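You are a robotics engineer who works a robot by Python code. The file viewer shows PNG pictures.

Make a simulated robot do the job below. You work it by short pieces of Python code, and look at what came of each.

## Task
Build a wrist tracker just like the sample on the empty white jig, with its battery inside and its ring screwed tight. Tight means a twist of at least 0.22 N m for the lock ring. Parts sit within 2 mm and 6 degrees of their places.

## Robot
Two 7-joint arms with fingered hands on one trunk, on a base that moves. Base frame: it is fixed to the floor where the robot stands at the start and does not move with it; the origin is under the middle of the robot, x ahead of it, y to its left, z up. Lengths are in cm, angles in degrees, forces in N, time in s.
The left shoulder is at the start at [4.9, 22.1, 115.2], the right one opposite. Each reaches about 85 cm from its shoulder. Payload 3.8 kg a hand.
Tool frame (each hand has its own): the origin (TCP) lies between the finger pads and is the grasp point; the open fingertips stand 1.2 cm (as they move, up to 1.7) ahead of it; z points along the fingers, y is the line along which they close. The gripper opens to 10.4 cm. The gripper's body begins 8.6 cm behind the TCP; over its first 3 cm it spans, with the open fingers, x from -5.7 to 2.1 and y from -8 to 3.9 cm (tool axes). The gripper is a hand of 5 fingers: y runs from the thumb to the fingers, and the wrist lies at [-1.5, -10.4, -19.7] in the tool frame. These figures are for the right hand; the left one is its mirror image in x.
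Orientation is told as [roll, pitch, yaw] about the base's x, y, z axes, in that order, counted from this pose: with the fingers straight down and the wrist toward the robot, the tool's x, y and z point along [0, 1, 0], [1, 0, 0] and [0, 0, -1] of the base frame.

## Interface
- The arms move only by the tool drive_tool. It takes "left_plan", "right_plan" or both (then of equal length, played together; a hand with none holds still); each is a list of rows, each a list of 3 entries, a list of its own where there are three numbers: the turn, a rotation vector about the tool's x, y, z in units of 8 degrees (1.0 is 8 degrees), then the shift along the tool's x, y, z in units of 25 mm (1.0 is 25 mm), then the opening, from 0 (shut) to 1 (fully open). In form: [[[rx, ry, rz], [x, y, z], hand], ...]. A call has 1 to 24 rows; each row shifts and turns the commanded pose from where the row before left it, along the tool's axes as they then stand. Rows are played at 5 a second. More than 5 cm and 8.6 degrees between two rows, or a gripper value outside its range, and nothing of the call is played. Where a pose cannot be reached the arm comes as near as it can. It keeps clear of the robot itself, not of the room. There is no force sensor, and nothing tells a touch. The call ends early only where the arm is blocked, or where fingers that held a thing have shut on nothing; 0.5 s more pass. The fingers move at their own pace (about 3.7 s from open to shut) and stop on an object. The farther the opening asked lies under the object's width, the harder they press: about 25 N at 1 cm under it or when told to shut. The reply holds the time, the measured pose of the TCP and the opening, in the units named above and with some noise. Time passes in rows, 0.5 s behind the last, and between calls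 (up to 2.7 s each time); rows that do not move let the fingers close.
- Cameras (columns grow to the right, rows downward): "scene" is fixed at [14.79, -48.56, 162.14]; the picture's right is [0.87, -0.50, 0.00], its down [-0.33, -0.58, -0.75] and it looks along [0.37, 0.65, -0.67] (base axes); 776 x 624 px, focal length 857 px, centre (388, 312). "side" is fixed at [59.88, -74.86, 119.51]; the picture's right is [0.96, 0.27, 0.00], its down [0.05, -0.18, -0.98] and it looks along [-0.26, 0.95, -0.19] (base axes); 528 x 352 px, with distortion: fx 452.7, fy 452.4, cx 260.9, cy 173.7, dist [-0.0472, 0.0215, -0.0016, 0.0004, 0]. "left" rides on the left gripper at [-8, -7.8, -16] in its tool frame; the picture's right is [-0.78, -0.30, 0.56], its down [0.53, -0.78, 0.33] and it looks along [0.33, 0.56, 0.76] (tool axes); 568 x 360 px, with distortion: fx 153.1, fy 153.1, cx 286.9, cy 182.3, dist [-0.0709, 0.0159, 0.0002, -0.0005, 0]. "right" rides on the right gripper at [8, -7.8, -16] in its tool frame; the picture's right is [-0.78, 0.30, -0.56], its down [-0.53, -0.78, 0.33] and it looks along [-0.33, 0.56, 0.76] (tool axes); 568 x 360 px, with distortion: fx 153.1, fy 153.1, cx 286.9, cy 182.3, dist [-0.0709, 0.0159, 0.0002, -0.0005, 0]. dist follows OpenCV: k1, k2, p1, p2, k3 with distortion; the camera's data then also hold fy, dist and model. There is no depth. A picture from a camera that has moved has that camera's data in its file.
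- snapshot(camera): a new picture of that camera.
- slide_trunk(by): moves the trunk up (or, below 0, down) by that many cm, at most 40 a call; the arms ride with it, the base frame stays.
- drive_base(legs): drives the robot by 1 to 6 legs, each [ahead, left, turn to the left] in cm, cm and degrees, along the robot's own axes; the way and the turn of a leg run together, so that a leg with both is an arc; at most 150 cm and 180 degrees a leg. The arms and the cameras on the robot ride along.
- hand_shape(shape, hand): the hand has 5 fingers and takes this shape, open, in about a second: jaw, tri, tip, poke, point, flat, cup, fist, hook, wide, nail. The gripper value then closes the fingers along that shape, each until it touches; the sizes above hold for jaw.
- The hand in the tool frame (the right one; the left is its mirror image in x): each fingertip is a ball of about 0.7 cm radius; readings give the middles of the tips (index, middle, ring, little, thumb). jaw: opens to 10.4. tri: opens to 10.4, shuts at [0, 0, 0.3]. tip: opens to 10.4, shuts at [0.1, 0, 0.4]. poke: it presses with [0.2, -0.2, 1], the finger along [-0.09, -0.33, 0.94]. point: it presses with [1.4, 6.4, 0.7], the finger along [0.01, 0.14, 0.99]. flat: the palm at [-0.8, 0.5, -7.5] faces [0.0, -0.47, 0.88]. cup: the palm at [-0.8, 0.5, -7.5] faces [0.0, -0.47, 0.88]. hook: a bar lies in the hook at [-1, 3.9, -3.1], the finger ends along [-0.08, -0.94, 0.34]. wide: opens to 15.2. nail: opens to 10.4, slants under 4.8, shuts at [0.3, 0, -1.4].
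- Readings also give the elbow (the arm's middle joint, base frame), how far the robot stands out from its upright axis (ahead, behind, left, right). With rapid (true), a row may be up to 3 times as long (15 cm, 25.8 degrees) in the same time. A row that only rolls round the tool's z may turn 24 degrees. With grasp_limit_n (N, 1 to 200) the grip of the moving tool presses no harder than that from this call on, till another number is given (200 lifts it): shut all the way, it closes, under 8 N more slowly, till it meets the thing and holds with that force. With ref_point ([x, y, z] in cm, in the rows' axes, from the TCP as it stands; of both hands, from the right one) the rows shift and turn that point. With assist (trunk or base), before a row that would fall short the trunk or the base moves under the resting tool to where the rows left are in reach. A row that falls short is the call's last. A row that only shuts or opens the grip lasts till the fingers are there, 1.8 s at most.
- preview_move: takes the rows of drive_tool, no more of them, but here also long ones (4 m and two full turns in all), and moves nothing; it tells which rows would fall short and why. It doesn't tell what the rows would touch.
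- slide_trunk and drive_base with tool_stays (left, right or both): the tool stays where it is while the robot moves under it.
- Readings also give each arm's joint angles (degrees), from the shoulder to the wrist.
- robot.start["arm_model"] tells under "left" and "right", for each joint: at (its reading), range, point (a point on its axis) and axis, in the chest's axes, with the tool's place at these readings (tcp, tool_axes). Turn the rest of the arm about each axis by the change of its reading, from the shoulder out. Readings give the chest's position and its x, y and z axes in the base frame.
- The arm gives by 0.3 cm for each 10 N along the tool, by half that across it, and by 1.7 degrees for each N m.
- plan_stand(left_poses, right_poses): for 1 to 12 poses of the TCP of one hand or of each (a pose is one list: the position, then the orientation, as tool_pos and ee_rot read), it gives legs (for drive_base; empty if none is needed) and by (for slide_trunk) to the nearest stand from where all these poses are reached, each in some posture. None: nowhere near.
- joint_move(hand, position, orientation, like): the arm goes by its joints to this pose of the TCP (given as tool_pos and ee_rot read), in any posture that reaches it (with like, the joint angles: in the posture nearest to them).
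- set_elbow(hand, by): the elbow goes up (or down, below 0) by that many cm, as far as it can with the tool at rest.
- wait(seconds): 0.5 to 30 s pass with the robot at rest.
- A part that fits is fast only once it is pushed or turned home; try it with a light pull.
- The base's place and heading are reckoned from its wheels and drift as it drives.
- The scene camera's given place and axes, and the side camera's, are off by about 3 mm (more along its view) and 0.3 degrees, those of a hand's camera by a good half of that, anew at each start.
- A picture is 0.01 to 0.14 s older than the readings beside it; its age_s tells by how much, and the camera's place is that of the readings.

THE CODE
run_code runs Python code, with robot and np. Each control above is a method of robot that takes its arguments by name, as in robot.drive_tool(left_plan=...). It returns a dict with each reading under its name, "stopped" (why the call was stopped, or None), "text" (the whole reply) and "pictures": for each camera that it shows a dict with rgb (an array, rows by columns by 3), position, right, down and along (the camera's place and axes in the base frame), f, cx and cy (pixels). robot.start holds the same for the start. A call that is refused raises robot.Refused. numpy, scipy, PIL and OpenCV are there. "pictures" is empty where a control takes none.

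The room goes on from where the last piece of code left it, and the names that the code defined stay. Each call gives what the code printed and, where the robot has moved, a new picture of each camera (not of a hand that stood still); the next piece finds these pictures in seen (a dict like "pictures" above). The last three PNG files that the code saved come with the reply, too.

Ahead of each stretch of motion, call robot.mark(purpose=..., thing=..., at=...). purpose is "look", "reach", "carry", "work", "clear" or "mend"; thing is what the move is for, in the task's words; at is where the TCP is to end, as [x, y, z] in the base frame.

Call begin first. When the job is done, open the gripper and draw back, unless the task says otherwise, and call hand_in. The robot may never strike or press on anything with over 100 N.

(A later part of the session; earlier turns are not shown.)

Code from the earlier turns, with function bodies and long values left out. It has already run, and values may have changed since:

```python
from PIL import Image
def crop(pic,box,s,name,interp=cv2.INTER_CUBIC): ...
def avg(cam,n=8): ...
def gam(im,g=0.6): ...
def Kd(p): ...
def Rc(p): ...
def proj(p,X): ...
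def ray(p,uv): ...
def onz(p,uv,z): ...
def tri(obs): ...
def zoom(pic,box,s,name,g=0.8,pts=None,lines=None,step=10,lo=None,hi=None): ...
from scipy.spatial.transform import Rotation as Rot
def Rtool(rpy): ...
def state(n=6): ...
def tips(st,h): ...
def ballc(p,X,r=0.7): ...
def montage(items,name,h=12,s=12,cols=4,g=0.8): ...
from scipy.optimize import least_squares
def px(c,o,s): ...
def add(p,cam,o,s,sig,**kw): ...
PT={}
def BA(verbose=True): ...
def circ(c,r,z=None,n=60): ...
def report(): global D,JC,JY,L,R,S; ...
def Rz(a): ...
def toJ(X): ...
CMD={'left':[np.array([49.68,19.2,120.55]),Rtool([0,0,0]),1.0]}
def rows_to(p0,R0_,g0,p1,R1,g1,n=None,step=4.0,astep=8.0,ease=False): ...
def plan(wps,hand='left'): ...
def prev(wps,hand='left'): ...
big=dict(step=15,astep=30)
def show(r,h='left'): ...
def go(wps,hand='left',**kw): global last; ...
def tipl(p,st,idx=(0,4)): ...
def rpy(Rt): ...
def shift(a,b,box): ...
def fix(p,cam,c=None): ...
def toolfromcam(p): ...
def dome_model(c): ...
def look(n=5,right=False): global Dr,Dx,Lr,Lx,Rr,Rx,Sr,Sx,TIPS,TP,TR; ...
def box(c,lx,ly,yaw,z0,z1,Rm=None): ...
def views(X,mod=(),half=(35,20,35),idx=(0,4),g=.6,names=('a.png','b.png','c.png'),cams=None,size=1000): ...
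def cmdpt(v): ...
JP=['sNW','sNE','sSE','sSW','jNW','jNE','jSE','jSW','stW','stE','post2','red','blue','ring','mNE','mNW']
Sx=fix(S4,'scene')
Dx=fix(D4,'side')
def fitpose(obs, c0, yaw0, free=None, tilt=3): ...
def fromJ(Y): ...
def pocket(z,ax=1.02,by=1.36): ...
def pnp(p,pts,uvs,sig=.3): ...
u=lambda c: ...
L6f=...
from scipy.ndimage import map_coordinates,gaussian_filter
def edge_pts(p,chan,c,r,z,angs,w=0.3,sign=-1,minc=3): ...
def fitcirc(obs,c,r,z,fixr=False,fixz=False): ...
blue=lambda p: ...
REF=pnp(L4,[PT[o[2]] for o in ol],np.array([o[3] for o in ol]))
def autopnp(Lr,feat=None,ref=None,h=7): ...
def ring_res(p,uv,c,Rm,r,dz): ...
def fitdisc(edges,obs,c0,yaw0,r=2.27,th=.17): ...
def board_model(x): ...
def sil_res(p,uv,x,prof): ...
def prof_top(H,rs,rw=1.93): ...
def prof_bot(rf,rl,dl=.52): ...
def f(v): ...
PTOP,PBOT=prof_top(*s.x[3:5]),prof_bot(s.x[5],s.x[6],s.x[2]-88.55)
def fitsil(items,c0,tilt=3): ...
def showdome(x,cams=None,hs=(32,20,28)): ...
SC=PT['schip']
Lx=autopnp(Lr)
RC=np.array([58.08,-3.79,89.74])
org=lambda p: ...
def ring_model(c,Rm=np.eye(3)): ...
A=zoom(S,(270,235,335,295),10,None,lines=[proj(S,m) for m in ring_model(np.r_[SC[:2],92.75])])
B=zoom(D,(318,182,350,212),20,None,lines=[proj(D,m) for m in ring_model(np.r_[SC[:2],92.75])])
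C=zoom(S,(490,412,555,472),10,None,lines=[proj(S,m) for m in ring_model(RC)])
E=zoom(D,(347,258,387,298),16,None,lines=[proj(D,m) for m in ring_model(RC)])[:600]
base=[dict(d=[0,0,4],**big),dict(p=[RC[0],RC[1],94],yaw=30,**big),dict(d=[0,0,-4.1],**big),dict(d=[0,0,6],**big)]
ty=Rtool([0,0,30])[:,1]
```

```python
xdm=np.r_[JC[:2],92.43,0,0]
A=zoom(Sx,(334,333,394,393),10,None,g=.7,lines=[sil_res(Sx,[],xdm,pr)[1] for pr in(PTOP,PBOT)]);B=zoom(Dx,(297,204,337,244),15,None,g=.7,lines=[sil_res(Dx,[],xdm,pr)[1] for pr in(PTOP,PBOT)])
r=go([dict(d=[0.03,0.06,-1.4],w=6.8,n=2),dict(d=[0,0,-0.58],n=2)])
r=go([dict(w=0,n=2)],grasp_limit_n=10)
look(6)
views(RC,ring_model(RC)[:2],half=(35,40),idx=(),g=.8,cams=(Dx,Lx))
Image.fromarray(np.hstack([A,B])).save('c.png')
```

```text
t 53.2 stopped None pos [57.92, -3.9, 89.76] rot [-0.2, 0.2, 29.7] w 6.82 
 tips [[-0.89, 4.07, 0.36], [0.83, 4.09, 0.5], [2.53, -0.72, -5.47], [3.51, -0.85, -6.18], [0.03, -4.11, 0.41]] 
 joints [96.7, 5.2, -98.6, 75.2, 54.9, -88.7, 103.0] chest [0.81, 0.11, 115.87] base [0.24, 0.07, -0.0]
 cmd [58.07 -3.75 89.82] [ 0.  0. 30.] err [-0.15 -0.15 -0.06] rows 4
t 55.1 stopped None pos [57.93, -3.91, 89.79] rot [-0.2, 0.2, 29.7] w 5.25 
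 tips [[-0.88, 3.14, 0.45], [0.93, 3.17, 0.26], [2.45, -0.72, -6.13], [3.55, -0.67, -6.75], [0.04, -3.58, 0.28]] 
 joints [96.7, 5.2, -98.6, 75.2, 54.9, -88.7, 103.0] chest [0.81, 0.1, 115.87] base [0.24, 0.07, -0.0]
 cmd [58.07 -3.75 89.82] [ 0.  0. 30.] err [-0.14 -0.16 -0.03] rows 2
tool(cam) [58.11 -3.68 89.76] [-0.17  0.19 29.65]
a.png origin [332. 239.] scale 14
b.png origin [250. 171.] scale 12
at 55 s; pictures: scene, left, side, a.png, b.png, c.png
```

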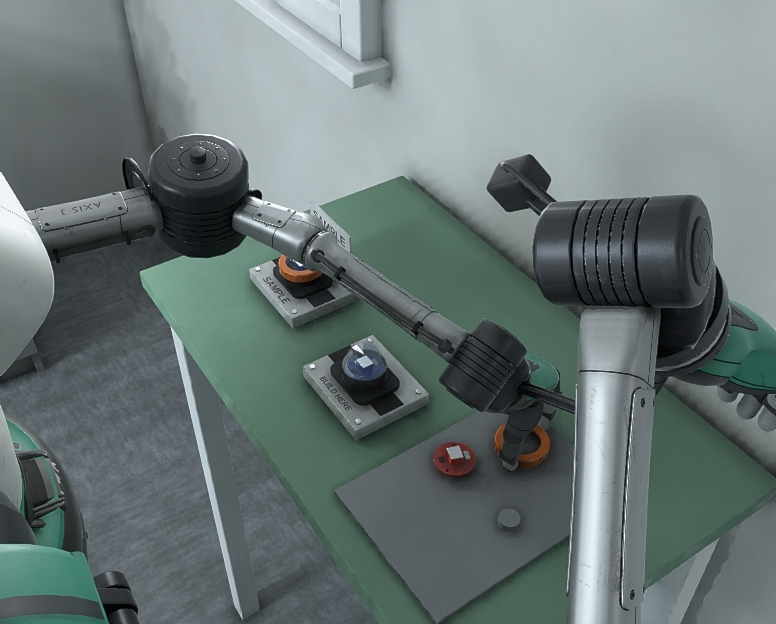

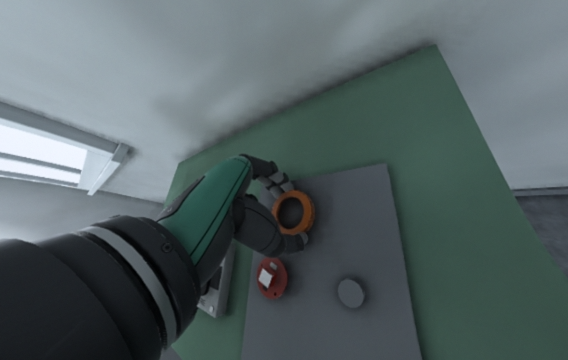

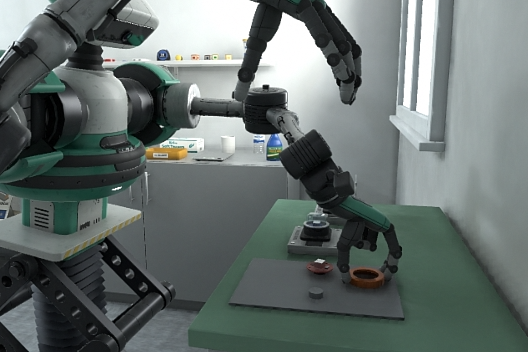

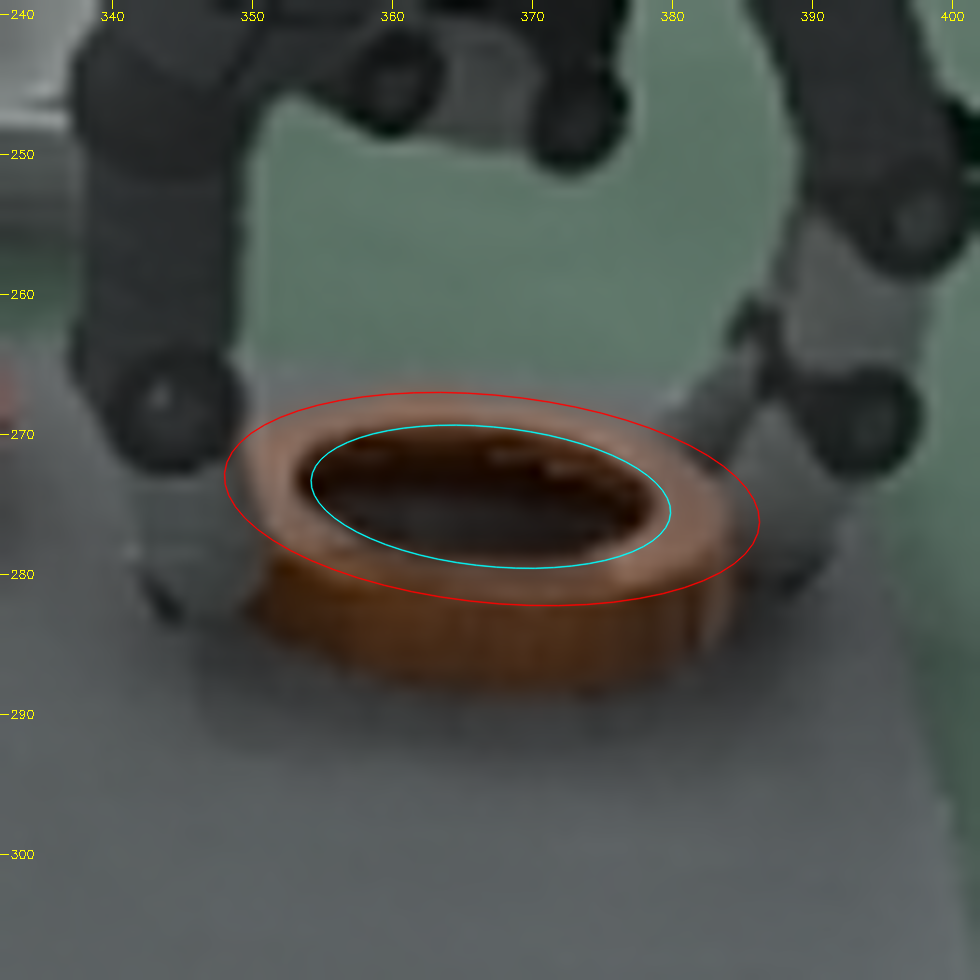

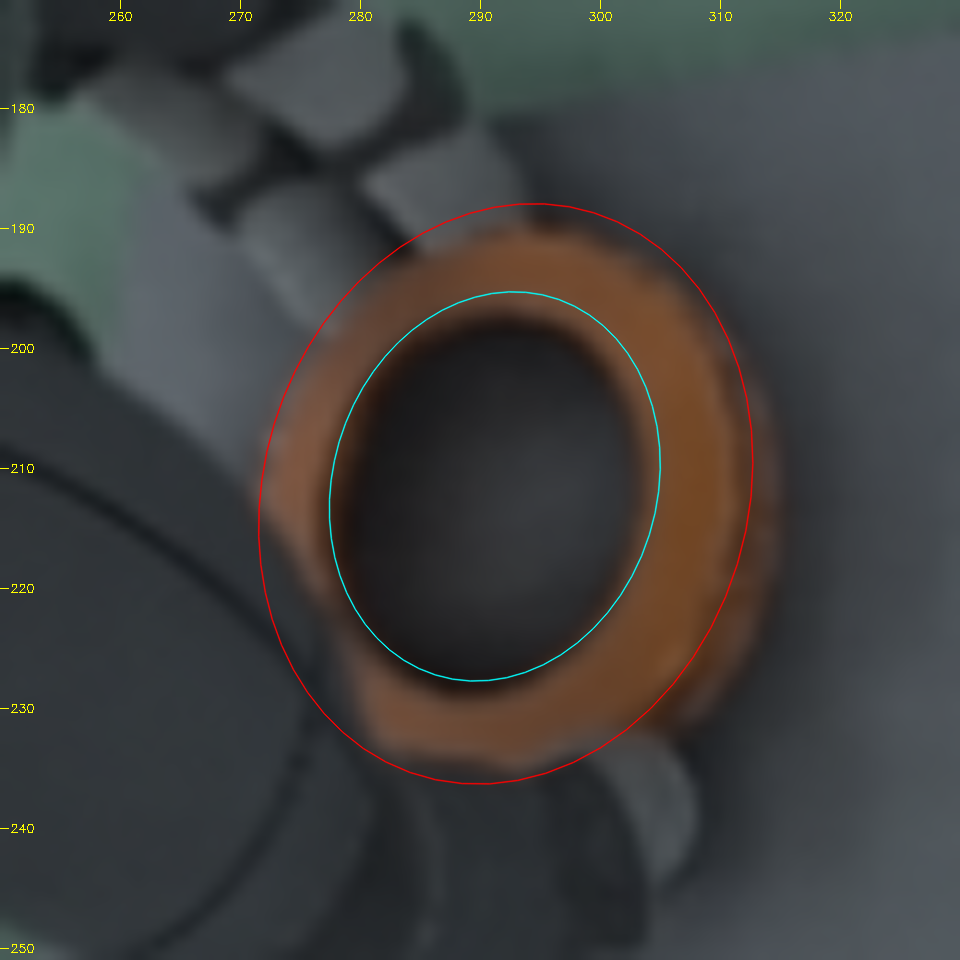

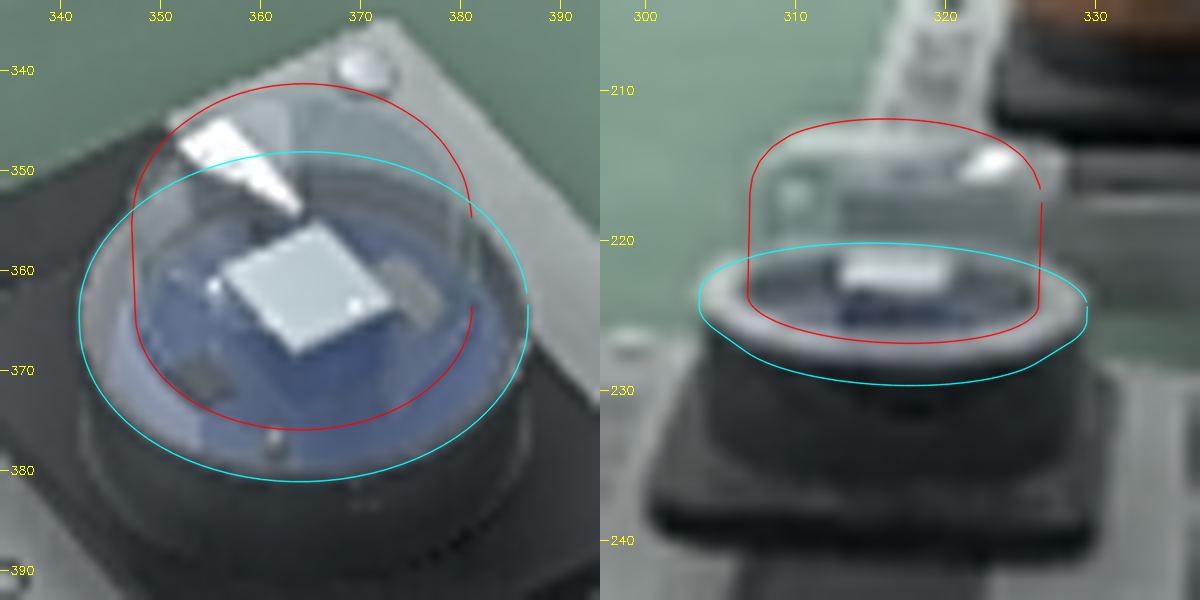

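```python
robot.mark(purpose='carry',thing='lock ring',at=[47.3,12.75,93.4])
vr=np.array([0.05,-0.17,0.1])
def over(z,yaw,v=None,c=None):
    v=vr if v is None else v; c=JC if c is None else c
    Rn=Rtool([0,0,yaw]); return dict(p=np.r_[c[:2],z]-Rn@v,R=Rn)
wp=[dict(d=[0,0,1.6],n=2),dict(p=[56.5,-1.5,95.5],yaw=42,n=2),dict(p=[48.5,11,97.8],yaw=92,n=7),dict(**over(96.4,100),n=3),dict(n=1)]
prev(wp)
r=go(wp)
print(r['text'].split('\n')[14:16])
look(8,right=True); Lx=autopnp(Lr)
c=cmdpt(vr)
views(c-[0,0,1.5],ring_model(c)[:2],half=(42,28,40),idx=(),g=.7)
```

```text
15 every row is in reach
left fingertips at the last pose, as now bent (base frame): [[47.5, 15.9, 96.1], [45.7, 15.7, 96.2], [44.8, 11.6, 102.6], [43.7, 11.4, 103.2], [47.8, 9.1, 96.2]]
t 58.4 stopped None pos [47.14, 12.7, 96.39] rot [0.2, -0.1, 99.9] w 5.17 
 tips [[-0.81, 3.25, 0.42], [0.92, 3.2, 0.48], [2.45, -0.45, -6.46], [3.68, -0.59, -7.08], [0.04, -3.58, 0.28]] 
 joints [121.3, 19.5, -116.8, 92.9, 102.6, -107.6, 164.4] chest [0.9, 0.1, 115.87] base [0.24, 0.07, -0.0]
 cmd [47.33 12.76 96.5 ] [  0.   0. 100.] err [-0.19 -0.06 -0.11] rows 15
['right_elbow: [23.76, -44.55, 115.23]', "left joints allow a turn about the tool's z of: [330.0, -30.0]"]
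tool(cam) [47.28 12.83 96.46] [ 0.12  0.05 99.88]
features 3 pnp [ 0.12  0.19  0.2   0.08 -0.01  0.09] rms 0.26828480259008985
 tool by pnp [47.21 12.72 96.16] [ 0.09  0.09 99.99]
a.png origin [322. 306.] scale 11
b.png origin [289. 184.] scale 17
c.png origin [256. 173.] scale 12
at 58 s; pictures: scene, left, side, a.png, b.png, c.png
```

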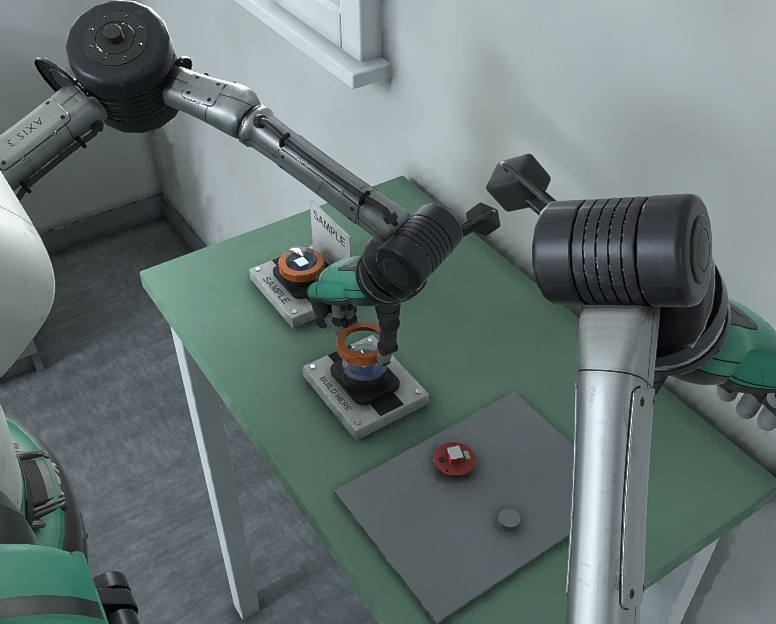

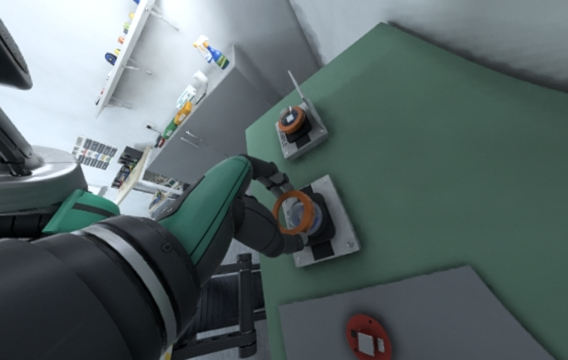

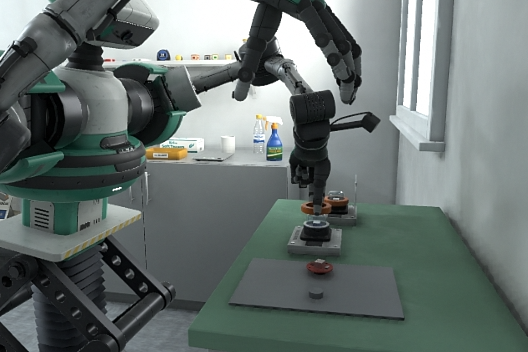

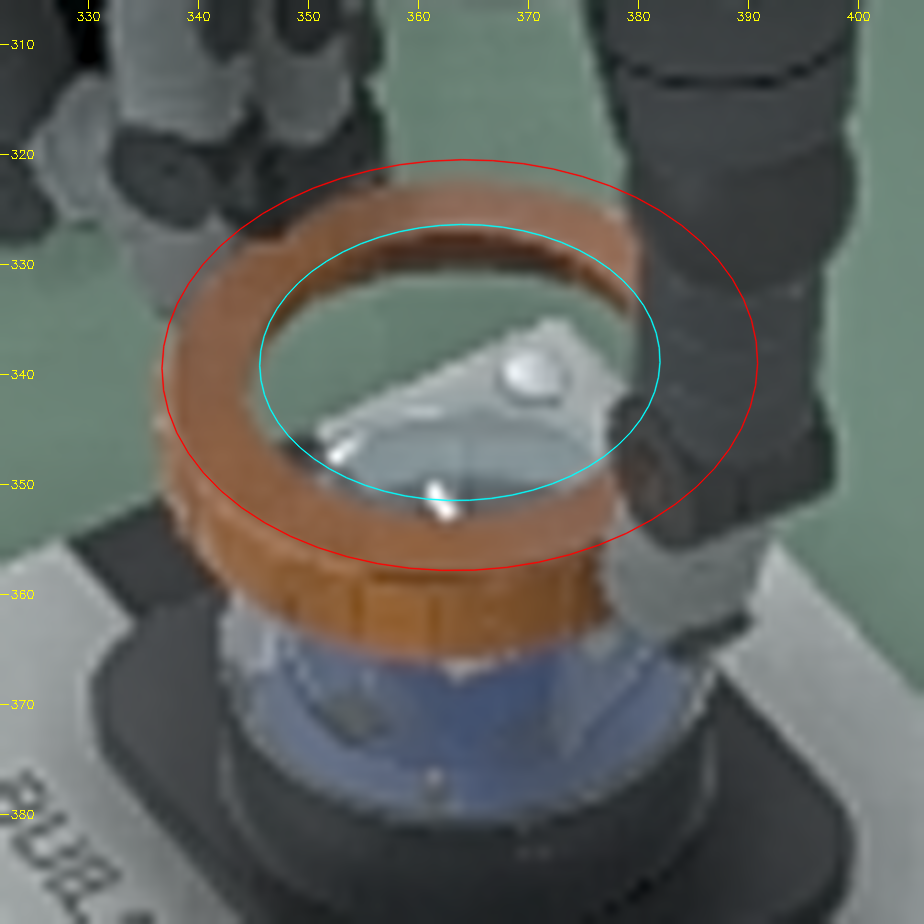

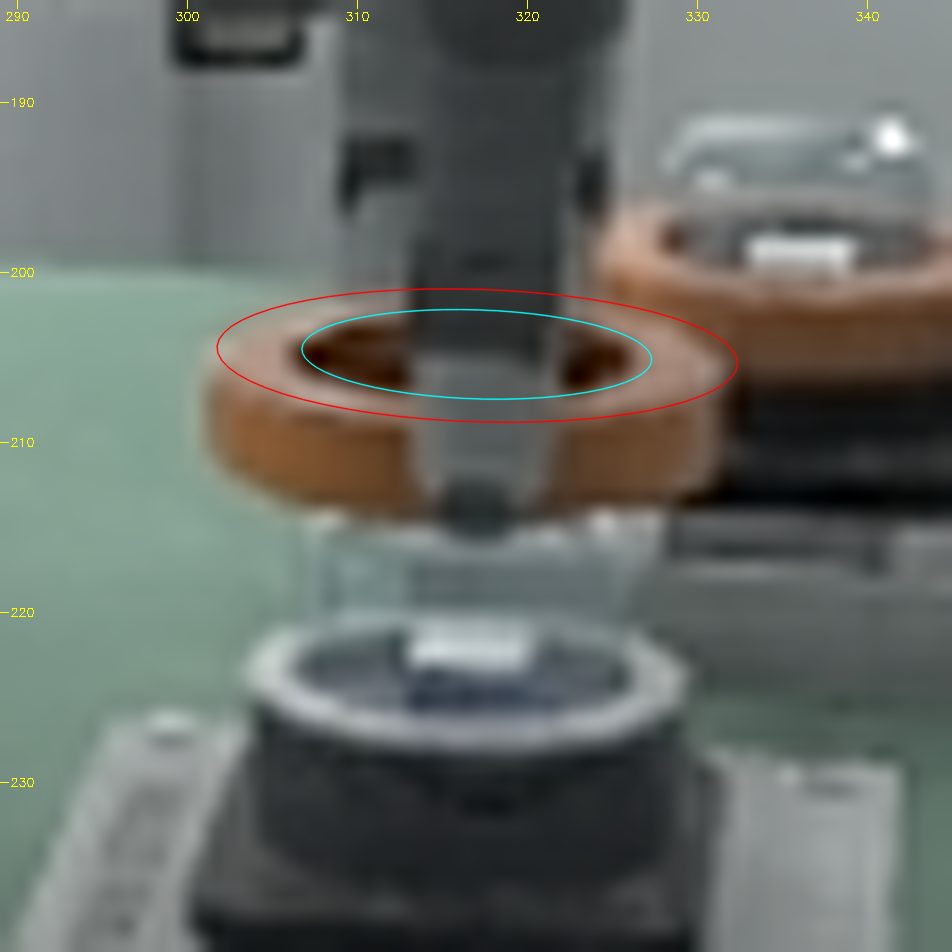

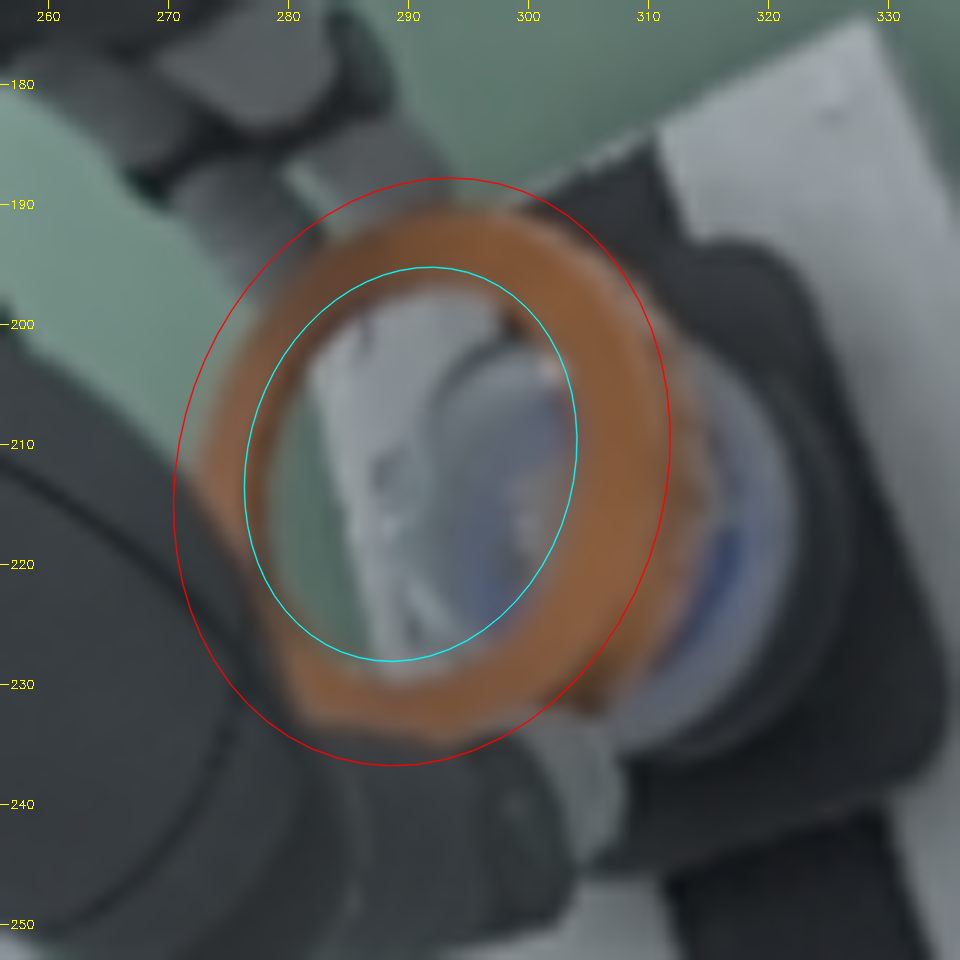

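```python
q=fix(Lr,'left')
zoom(q,(280,165,370,275),10,'a.png',g=.6,pts=proj(q,[PT[k] for k in JP]))
zoom(q,(265,90,340,165),12,'b.png',g=.6,pts=proj(q,[PT[k] for k in('schip','kSW','kSE')]))
zoom(Sx,(330,315,396,372),16,'c.png',g=.7)
```

```text
at 58 s; pictures: a.png, b.png, c.png
```

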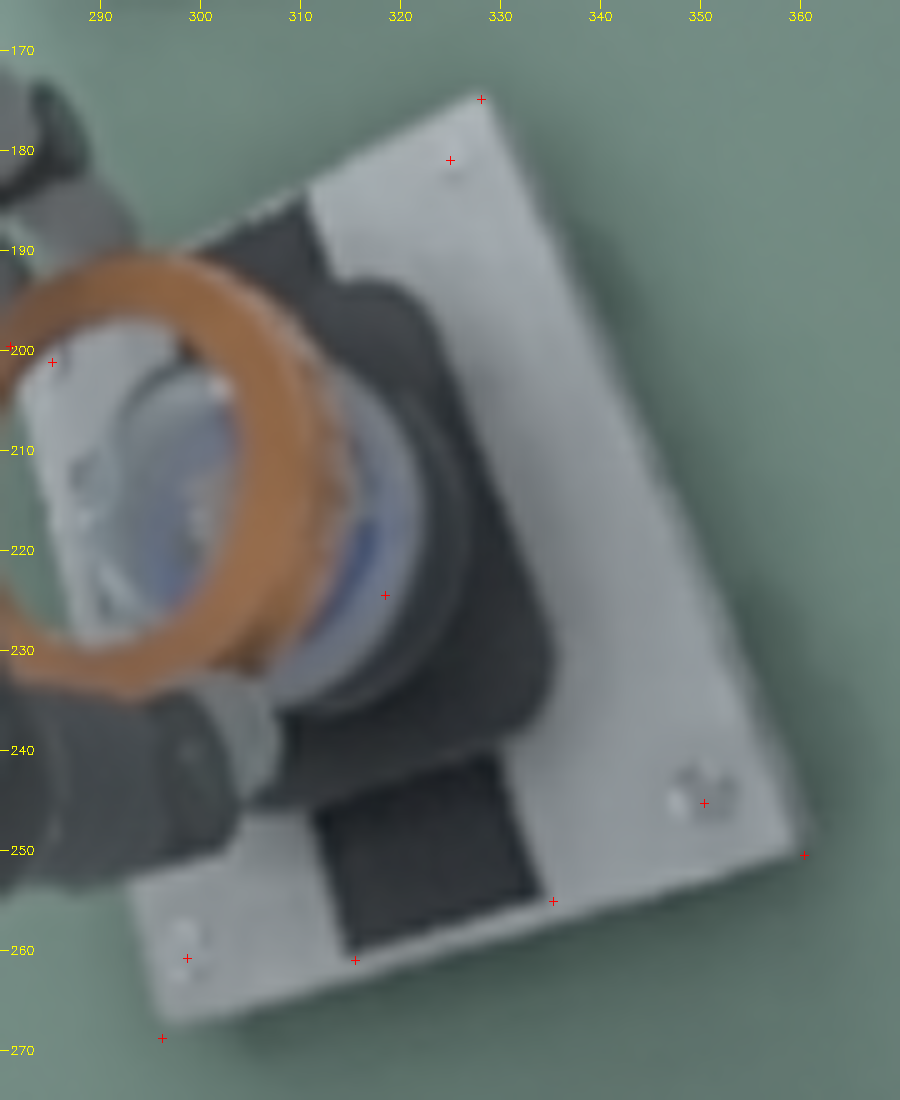

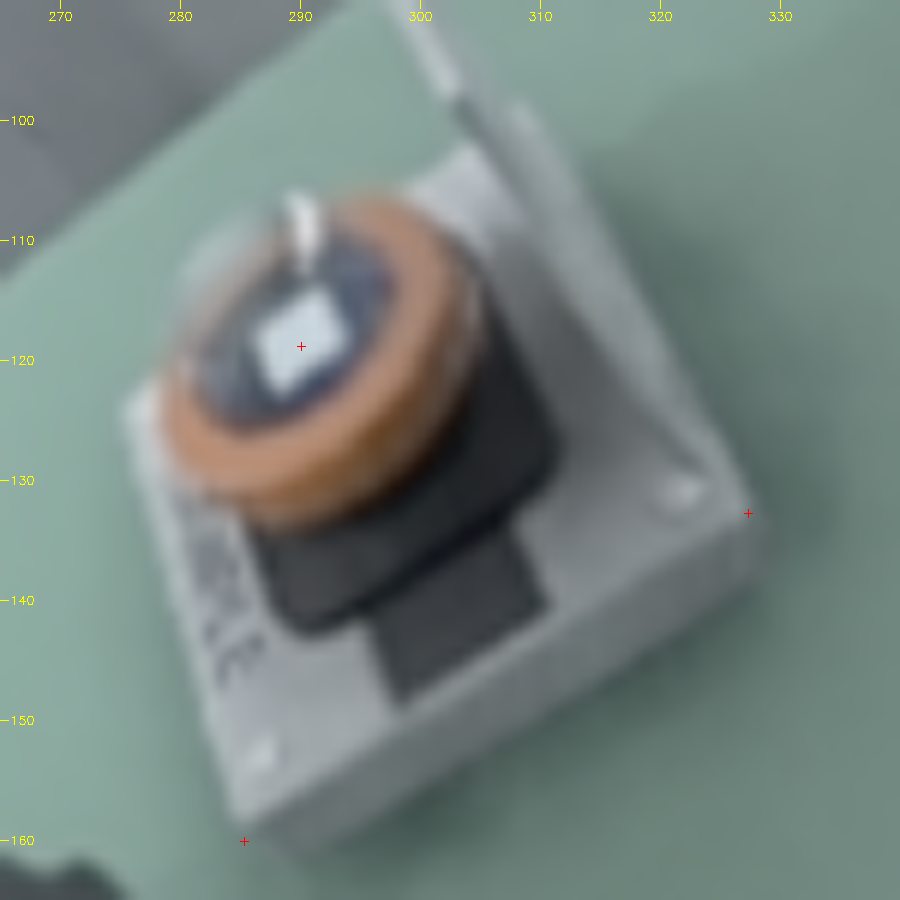

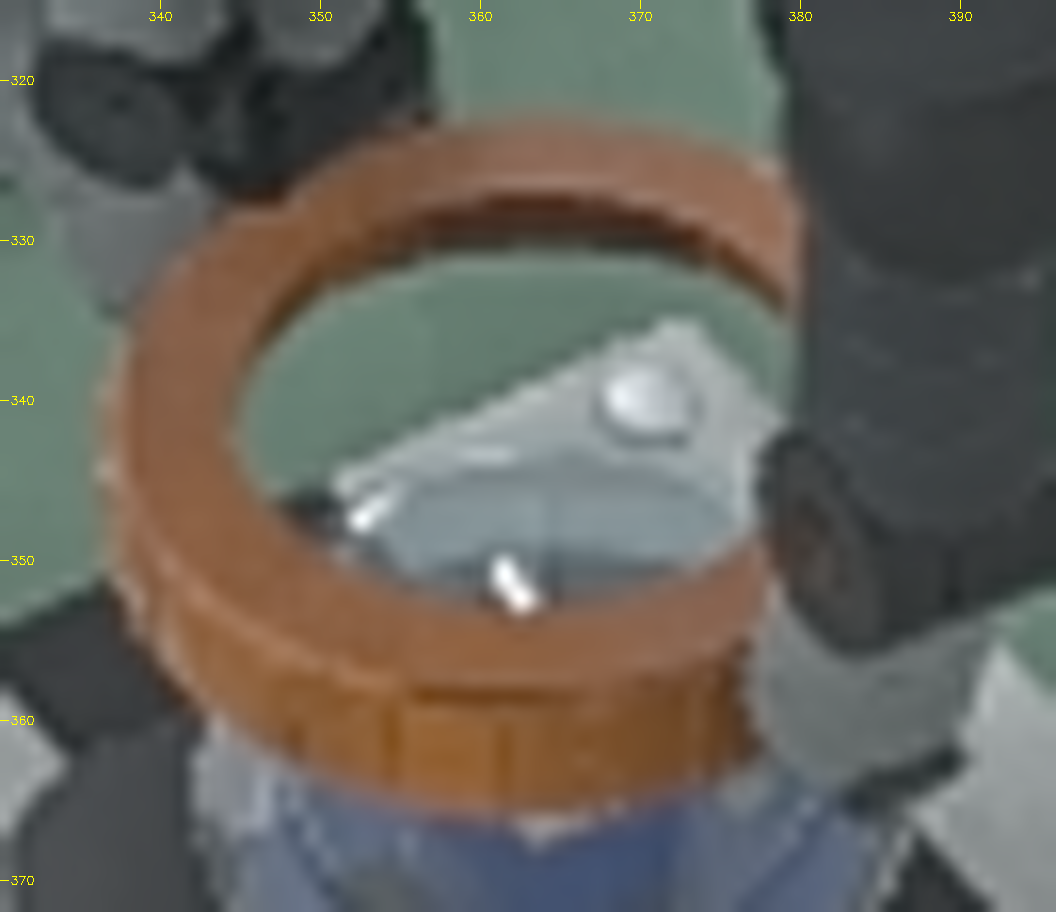

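```python
Lx=pnp(Lr,[PT[k] for k in('jNE','sNE','sSE','stE','stW','sSW','jSW','jSE','schip')],np.r_[px([(482,87),(450,158),(699,795),(546,897),(349,957),(184,950),(162,1030),(800,851)],(280,165),10),px([(301,342)],(265,90),12)],.4)
REF100=Lx
def outline(p,x,prof,w=2.5,minc=18):
    ch=org(p); _,hull=sil_res(p,[],x,prof); hull=np.r_[hull,hull[:1]].astype(float)
    sl=np.r_[0,np.cumsum(np.linalg.norm(np.diff(hull,axis=0),axis=1))]; ss=np.arange(0,sl[-1],2.0)
    P2=np.c_[np.interp(ss,sl,hull[:,0]),np.interp(ss,sl,hull[:,1])]
    T=np.roll(P2,-1,0)-np.roll(P2,1,0); N=np.c_[T[:,1],-T[:,0]]; N/=np.linalg.norm(N,axis=1)[:,None]
    N*=np.sign(((P2-P2.mean(0))*N).sum(1))[:,None]
    out=[]; t=np.linspace(-w-1.5,w+1.5,81)
    for a,n in zip(P2,N):
        uv=a+t[:,None]*n; v=map_coordinates(ch,[uv[:,1]-.5,uv[:,0]-.5],order=3,mode='nearest'); g=-np.gradient(v); i=np.argmax(g)
        if 14<i<66 and v[max(i-20,0)]-v[min(i+20,80)]>minc and v[-1]<8:
            wv=np.clip(g-.4*g[i],0,None)*(abs(t-t[i])<2); out.append((uv*wv[:,None]).sum(0)/wv.sum())
    return np.array(out).reshape(-1,2)
def prof_ring(v): return [(v[0],0),(v[1],-.15),(v[2],-1.19)]
x0=np.r_[RC,0,0]; v0=[2.92,3.0,2.9]
cal=[(p,outline(p,x0,prof_ring(v0))) for p in(S,D,L6f,REF)]
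f=lambda v:np.concatenate([sil_res(p,uv,x0,prof_ring(v))[0] for p,uv in cal])
s=least_squares(f,v0,jac=lambda v:np.array([(f(v+d)-f(v-d))/.02 for d in np.eye(3)*.01]).T,loss='soft_l1',f_scale=.3); print(s.x,np.std(s.fun),[len(c[1]) for c in cal])
PR=prof_ring(s.x)
def fitring(cams,x,verbose=True):
    for it in range(3):
        items=[(p,outline(p,x,PR,w=2.5 if it==0 else 1.5)) for p in cams]; items=[i for i in items if len(i[1])]
        f=lambda x:np.concatenate([sil_res(p,uv,x,PR)[0]/.3 for p,uv in items]+[x[3:5]/5])
        st_=np.array([.01,.01,.01,.2,.2])
        s=least_squares(f,x,jac=lambda v:np.array([(f(v+d)-f(v-d))/(2*d.sum()) for d in np.diag(st_)]).T,loss='cauchy'); x=s.x
    if verbose: print('ring',x,'sd',np.sqrt(np.diag(np.linalg.pinv(s.jac.T@s.jac))),'offset',x[:2]-JC[:2],'n',[len(i[1]) for i in items],'med',np.median(abs(s.fun)).round(2))
    return x
fitring((S,D),np.r_[RC,0,0]); xs=fitring((S,D,REF100),np.r_[SC[:2],92.88,0,0]); fitring((S,D),xs)
xr=fitring((Sx,Dx,Lx),np.r_[c+[-.13,-.03,-.1],0,0]); fitring((Sx,Dx),xr)
def showring(x,cams=None,hs=(36,24,32),name='a.png'):
    ts=[]
    for p,h in zip(cams or (Sx,Dx,Lx),hs):
        cc=proj(p,x[:3])[0].round(); l=sil_res(p,[],x,PR)[1]; Rm=Rot.from_euler('xy',x[3:5],degrees=True).as_matrix()
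        t=zoom(p,(cc[0]-h,cc[1]-h,cc[0]+h,cc[1]+h),288//h,None,g=.7,lines=[np.r_[l,l[:1]],proj(p,ring_model(x,Rm)[1])]); ts.append(t)
    Image.fromarray(np.hstack(ts)).save(name)
showring(xr)
print('in tool (pnp)',(xr[:3]-Lx['tp'])@Lx['tr'],'in cmd',(xr[:3]-CMD['left'][0])@CMD['left'][1])
```

```text
pnp [ 0.05  0.07 -0.01  0.06  0.04  0.07] rms 0.2740369336220167
 tool by pnp [47.28 12.74 96.42] [ 0.12  0.06 99.98]
[2.89 2.97 2.82] 0.42995501765945765 [75, 50, 58, 58]
ring [58.06 -3.82 89.75  0.18 -0.06] sd [0.01 0.01 0.01 0.23 0.29] offset [ 10.75 -16.41] n [76, 49] med 0.26
ring [48.9  32.64 92.97  0.99 -0.29] sd [0.01 0.04 0.03 0.34 0.51] offset [ 1.59 20.05] n [58, 24, 34] med 0.6
ring [48.88 32.59 92.99  0.78 -0.02] sd [0.02 0.04 0.03 0.32 0.49] offset [ 1.57 20.  ] n [58, 23] med 0.3
ring [47.18 12.52 96.28  0.93 -0.71] sd [0.01 0.02 0.02 0.31 0.38] offset [-0.13 -0.07] n [56, 24, 47] med 0.58
ring [47.14 12.47 96.34  0.7  -1.07] sd [0.01 0.03 0.02 0.31 0.41] offset [-0.17 -0.12] n [56, 25] med 0.45
in tool (pnp) [ 0.13 -0.2   0.13] in cmd [ 0.19 -0.22  0.22]
at 58 s; pictures: a.png
```

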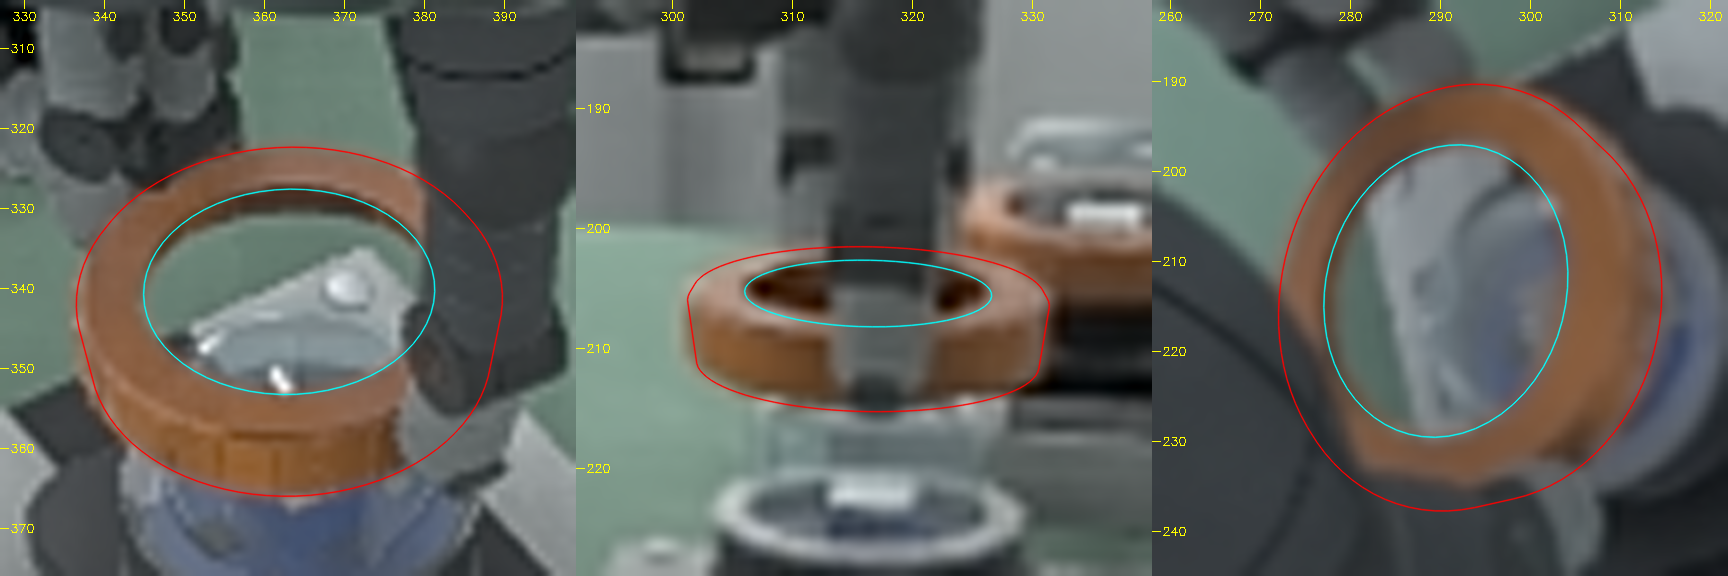

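```python
vr=np.array([0.18,-0.22,0.22])
r=go([dict(**over(95.8,100),n=1),dict(**over(93.9,100),n=4),dict(n=1)])
FEAT100=[PT[k] for k in('jNE','stE','stW','jSW','jSE','schip')]
look(8); Lx=autopnp(Lr,FEAT100,REF100)
xr=fitring((Sx,Dx,Lx),np.r_[cmdpt(vr),0,0]); fitring((Sx,Dx),xr); showring(xr)
print('in tool (pnp)',(xr[:3]-Lx['tp'])@Lx['tr'])
```

```text
t 59.8 stopped None pos [47.24, 12.77, 94.1] rot [0.1, -0.3, 99.8] w 5.17 
 tips [[-0.81, 3.25, 0.42], [0.92, 3.2, 0.48], [2.45, -0.45, -6.46], [3.68, -0.59, -7.08], [0.04, -3.58, 0.28]] 
 joints [122.0, 17.5, -121.5, 92.6, 104.0, -103.0, 164.4] chest [0.95, -0.01, 115.69] base [0.24, 0.07, -0.0]
 cmd [47.45 12.84 94.12] [  0.   0. 100.] err [-0.21 -0.07 -0.02] rows 6
tool(cam) [47.46 12.72 94.1 ] [ 0.21 -0.06 99.7 ]
features 6 pnp [-0.08 -0.02  0.02  0.02 -0.04  0.07] rms 0.2382352570384442
 tool by pnp [47.4  12.76 94.12] [ 0.14 -0.04 99.75]
ring [47.29 12.56 93.95  0.76 -0.64] sd [0.01 0.02 0.02 0.36 0.5 ] offset [-0.02 -0.02] n [54, 26, 48] med 0.71
ring [47.23 12.49 94.05  0.23 -1.35] sd [0.02 0.03 0.03 0.36 0.48] offset [-0.08 -0.1 ] n [54, 26] med 0.43
in tool (pnp) [ 0.14 -0.17  0.16]
at 60 s; pictures: scene, left, side, a.png
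```

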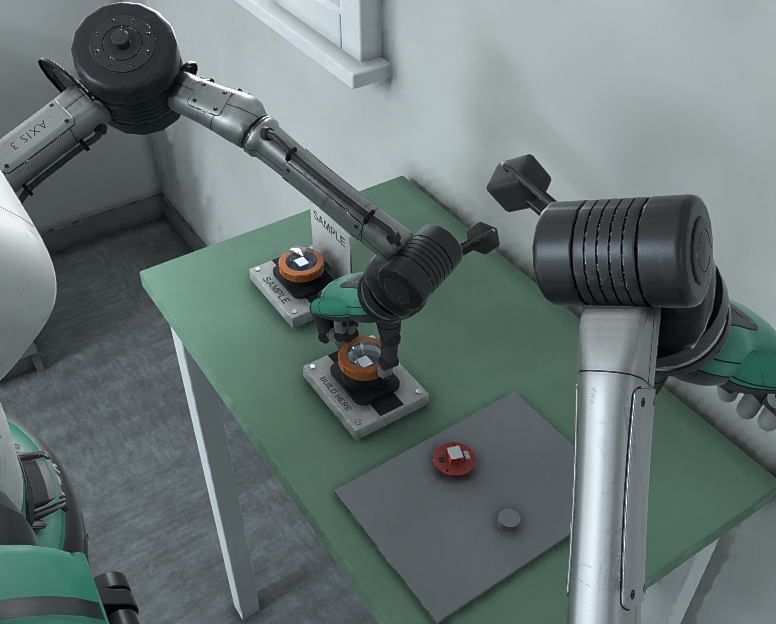

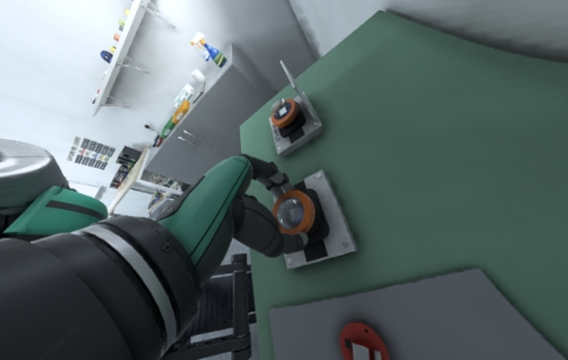

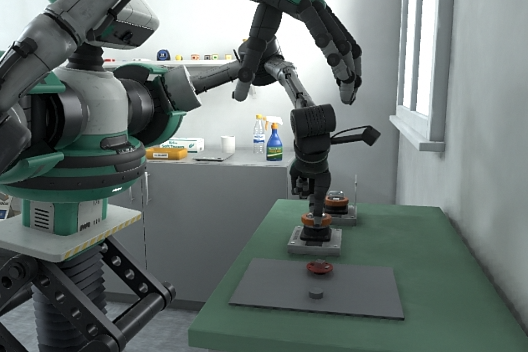

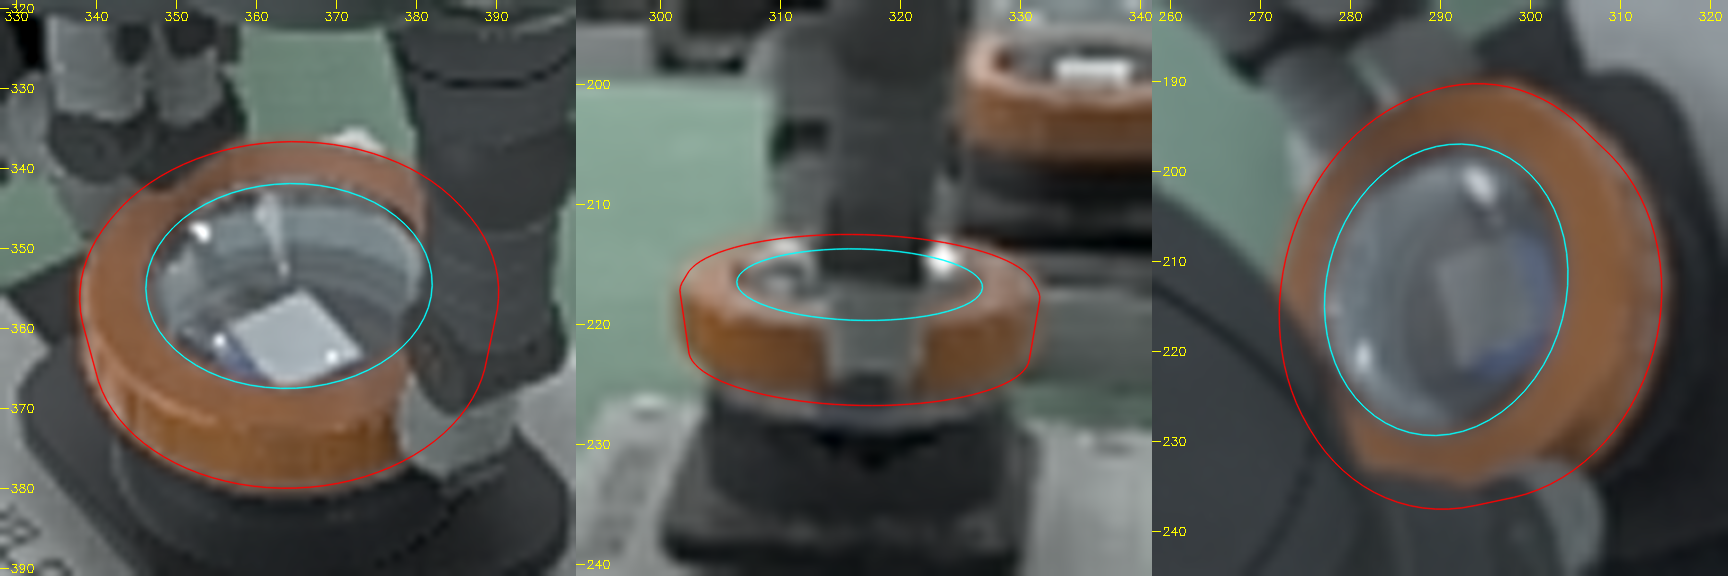

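```python
vr=np.array([0.20,-0.25,0.17])
def check(feat=None,ref=None,z=None,name='a.png'):
    global Lx,xr
    look(8); Lx=autopnp(Lr,feat,ref)
    xr=fitring((Sx,Dx,Lx),np.r_[JC[:2],cmdpt(vr)[2]+.05 if z is None else z,0,0]); fitring((Sx,Dx),xr); showring(xr,name=name)
    print('in tool (pnp)',(xr[:3]-Lx['tp'])@Lx['tr'],'arm err',Lx['tp']-CMD['left'][0],rpy(Lx['tr'])-rpy(CMD['left'][1]))
r=go([dict(**over(93.25,100),n=4),dict(n=1)])
check(FEAT100,REF100)
```

```text
t 60.9 stopped None pos [47.3, 12.72, 93.45] rot [0.0, -0.2, 99.8] w 5.13 
 tips [[-0.72, 3.06, 0.41], [0.92, 3.2, 0.48], [2.45, -0.45, -6.46], [3.68, -0.59, -7.08], [0.04, -3.58, 0.28]] 
 joints [121.2, 17.4, -121.8, 92.5, 103.4, -102.4, 164.6] chest [0.94, -0.03, 115.69] base [0.24, 0.07, -0.0]
 cmd [47.46 12.87 93.42] [  0.   0. 100.] err [-0.16 -0.15  0.03] rows 5
tool(cam) [47.48 12.86 93.44] [ 0.25 -0.09 99.76]
features 6 pnp [-0.    0.1   0.09 -0.07 -0.05  0.07] rms 0.192065871903856
 tool by pnp [47.42 12.84 93.33] [ 0.15 -0.14 99.76]
ring [47.27 12.55 93.33  1.84 -0.07] sd [0.01 0.02 0.02 0.34 0.42] offset [-0.04 -0.04] n [51, 24, 45] med 0.61
ring [47.24 12.55 93.34  1.67 -0.48] sd [0.01 0.03 0.03 0.41 0.49] offset [-0.07 -0.04] n [51, 24] med 0.36
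in tool (pnp) [ 0.2  -0.26  0.  ] arm err [-0.05 -0.03 -0.09] [ 0.15 -0.14 -0.24]
at 61 s; pictures: scene, left, side, a.png
```

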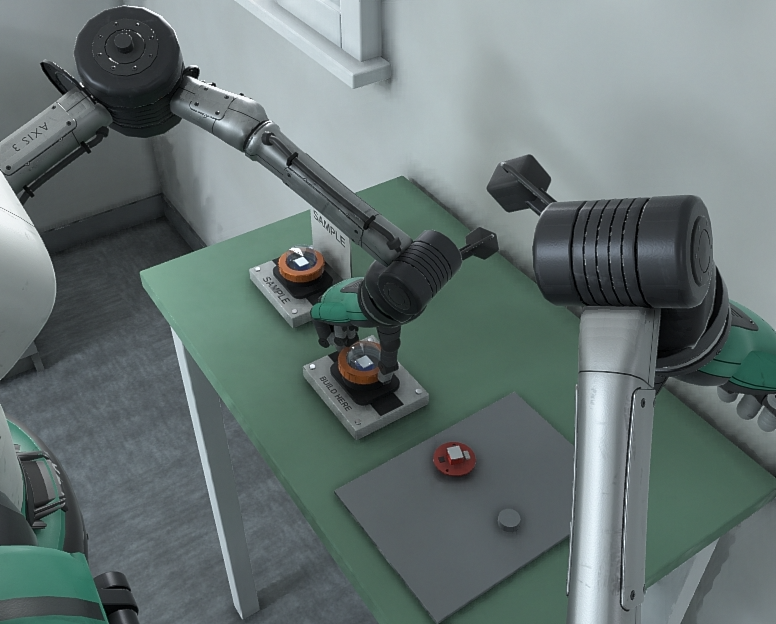

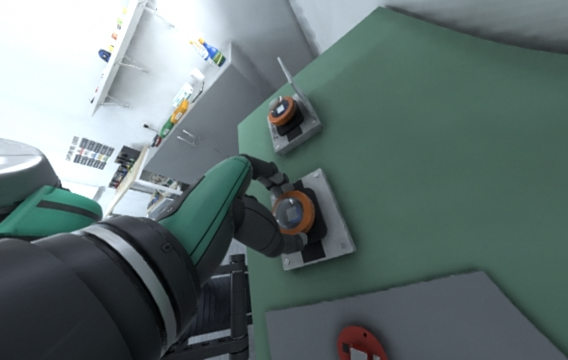

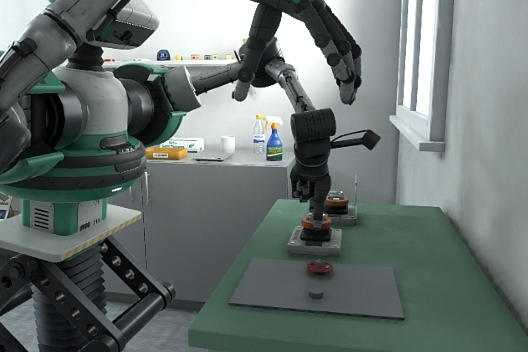

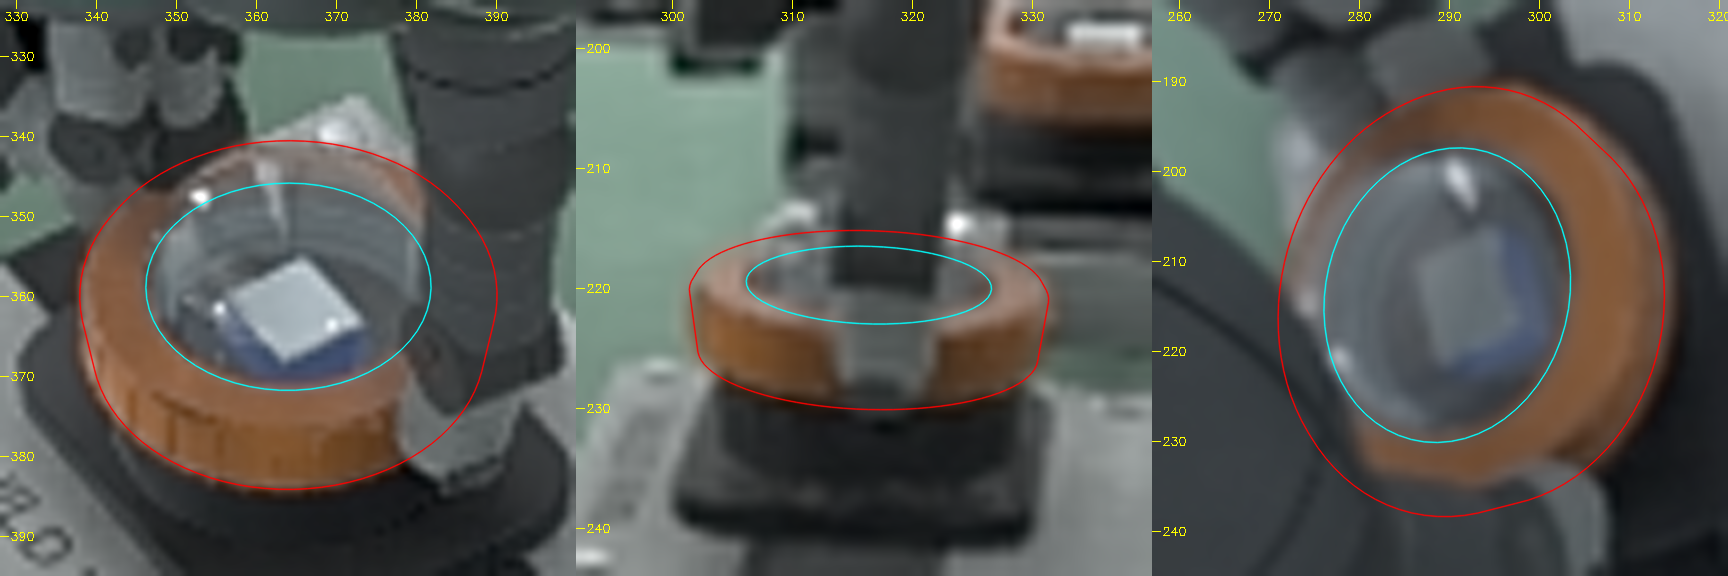

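```python
vr=np.array([0.17,-0.21,0.17]); AX=JC+np.array([0.0,0.05,0])
def screw(y0,y1,z0,z1,step=8.0):
    n=int(np.ceil(abs(y1-y0)/step-1e-6))
    return [dict(**over(z0+(z1-z0)*i/n,y0+(y1-y0)*i/n,c=AX),n=1) for i in range(1,n+1)]
robot.mark(purpose='work',thing='lock ring',at=[47.3,12.6,93.1])
r=go([dict(**over(93.15,100,c=AX),n=1)]+screw(100,0,93.15,93.07))
check(z=93.25)
```

```text
t 64.1 stopped None pos [47.4, 12.45, 93.27] rot [-0.1, -0.3, 0.1] w 5.13 
 tips [[-0.72, 3.06, 0.41], [0.92, 3.2, 0.48], [2.45, -0.45, -6.46], [3.68, -0.59, -7.08], [-0.09, -3.72, 0.29]] 
 joints [128.2, 47.5, -125.9, 127.0, 58.8, -61.7, 89.2] chest [0.92, 0.19, 115.82] base [0.24, 0.07, -0.0]
 cmd [47.52 12.47 93.24] [0. 0. 0.] err [-0.12 -0.02  0.03] rows 14
tool(cam) [47.48 12.52 93.28] [-0.1  -0.19 -0.01]
features 8 pnp [ 0.01 -0.11 -0.02 -0.05  0.04  0.03] rms 0.2841217759411632
 tool by pnp [47.57 12.45 93.34] [-0.1  -0.26 -0.  ]
ring [47.27 12.53 93.32  1.72 -0.78] sd [0.01 0.02 0.02 0.31 0.43] offset [-0.04 -0.06] n [66, 28, 46] med 0.64
ring [47.25 12.47 93.37  1.85 -0.27] sd [0.01 0.02 0.02 0.29 0.4 ] offset [-0.06 -0.12] n [66, 29] med 0.39
in tool (pnp) [ 0.08 -0.3   0.02] arm err [ 0.05 -0.02  0.1 ] [-0.1  -0.26 -0.  ]
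at 64 s; pictures: scene, left, side, a.png
```

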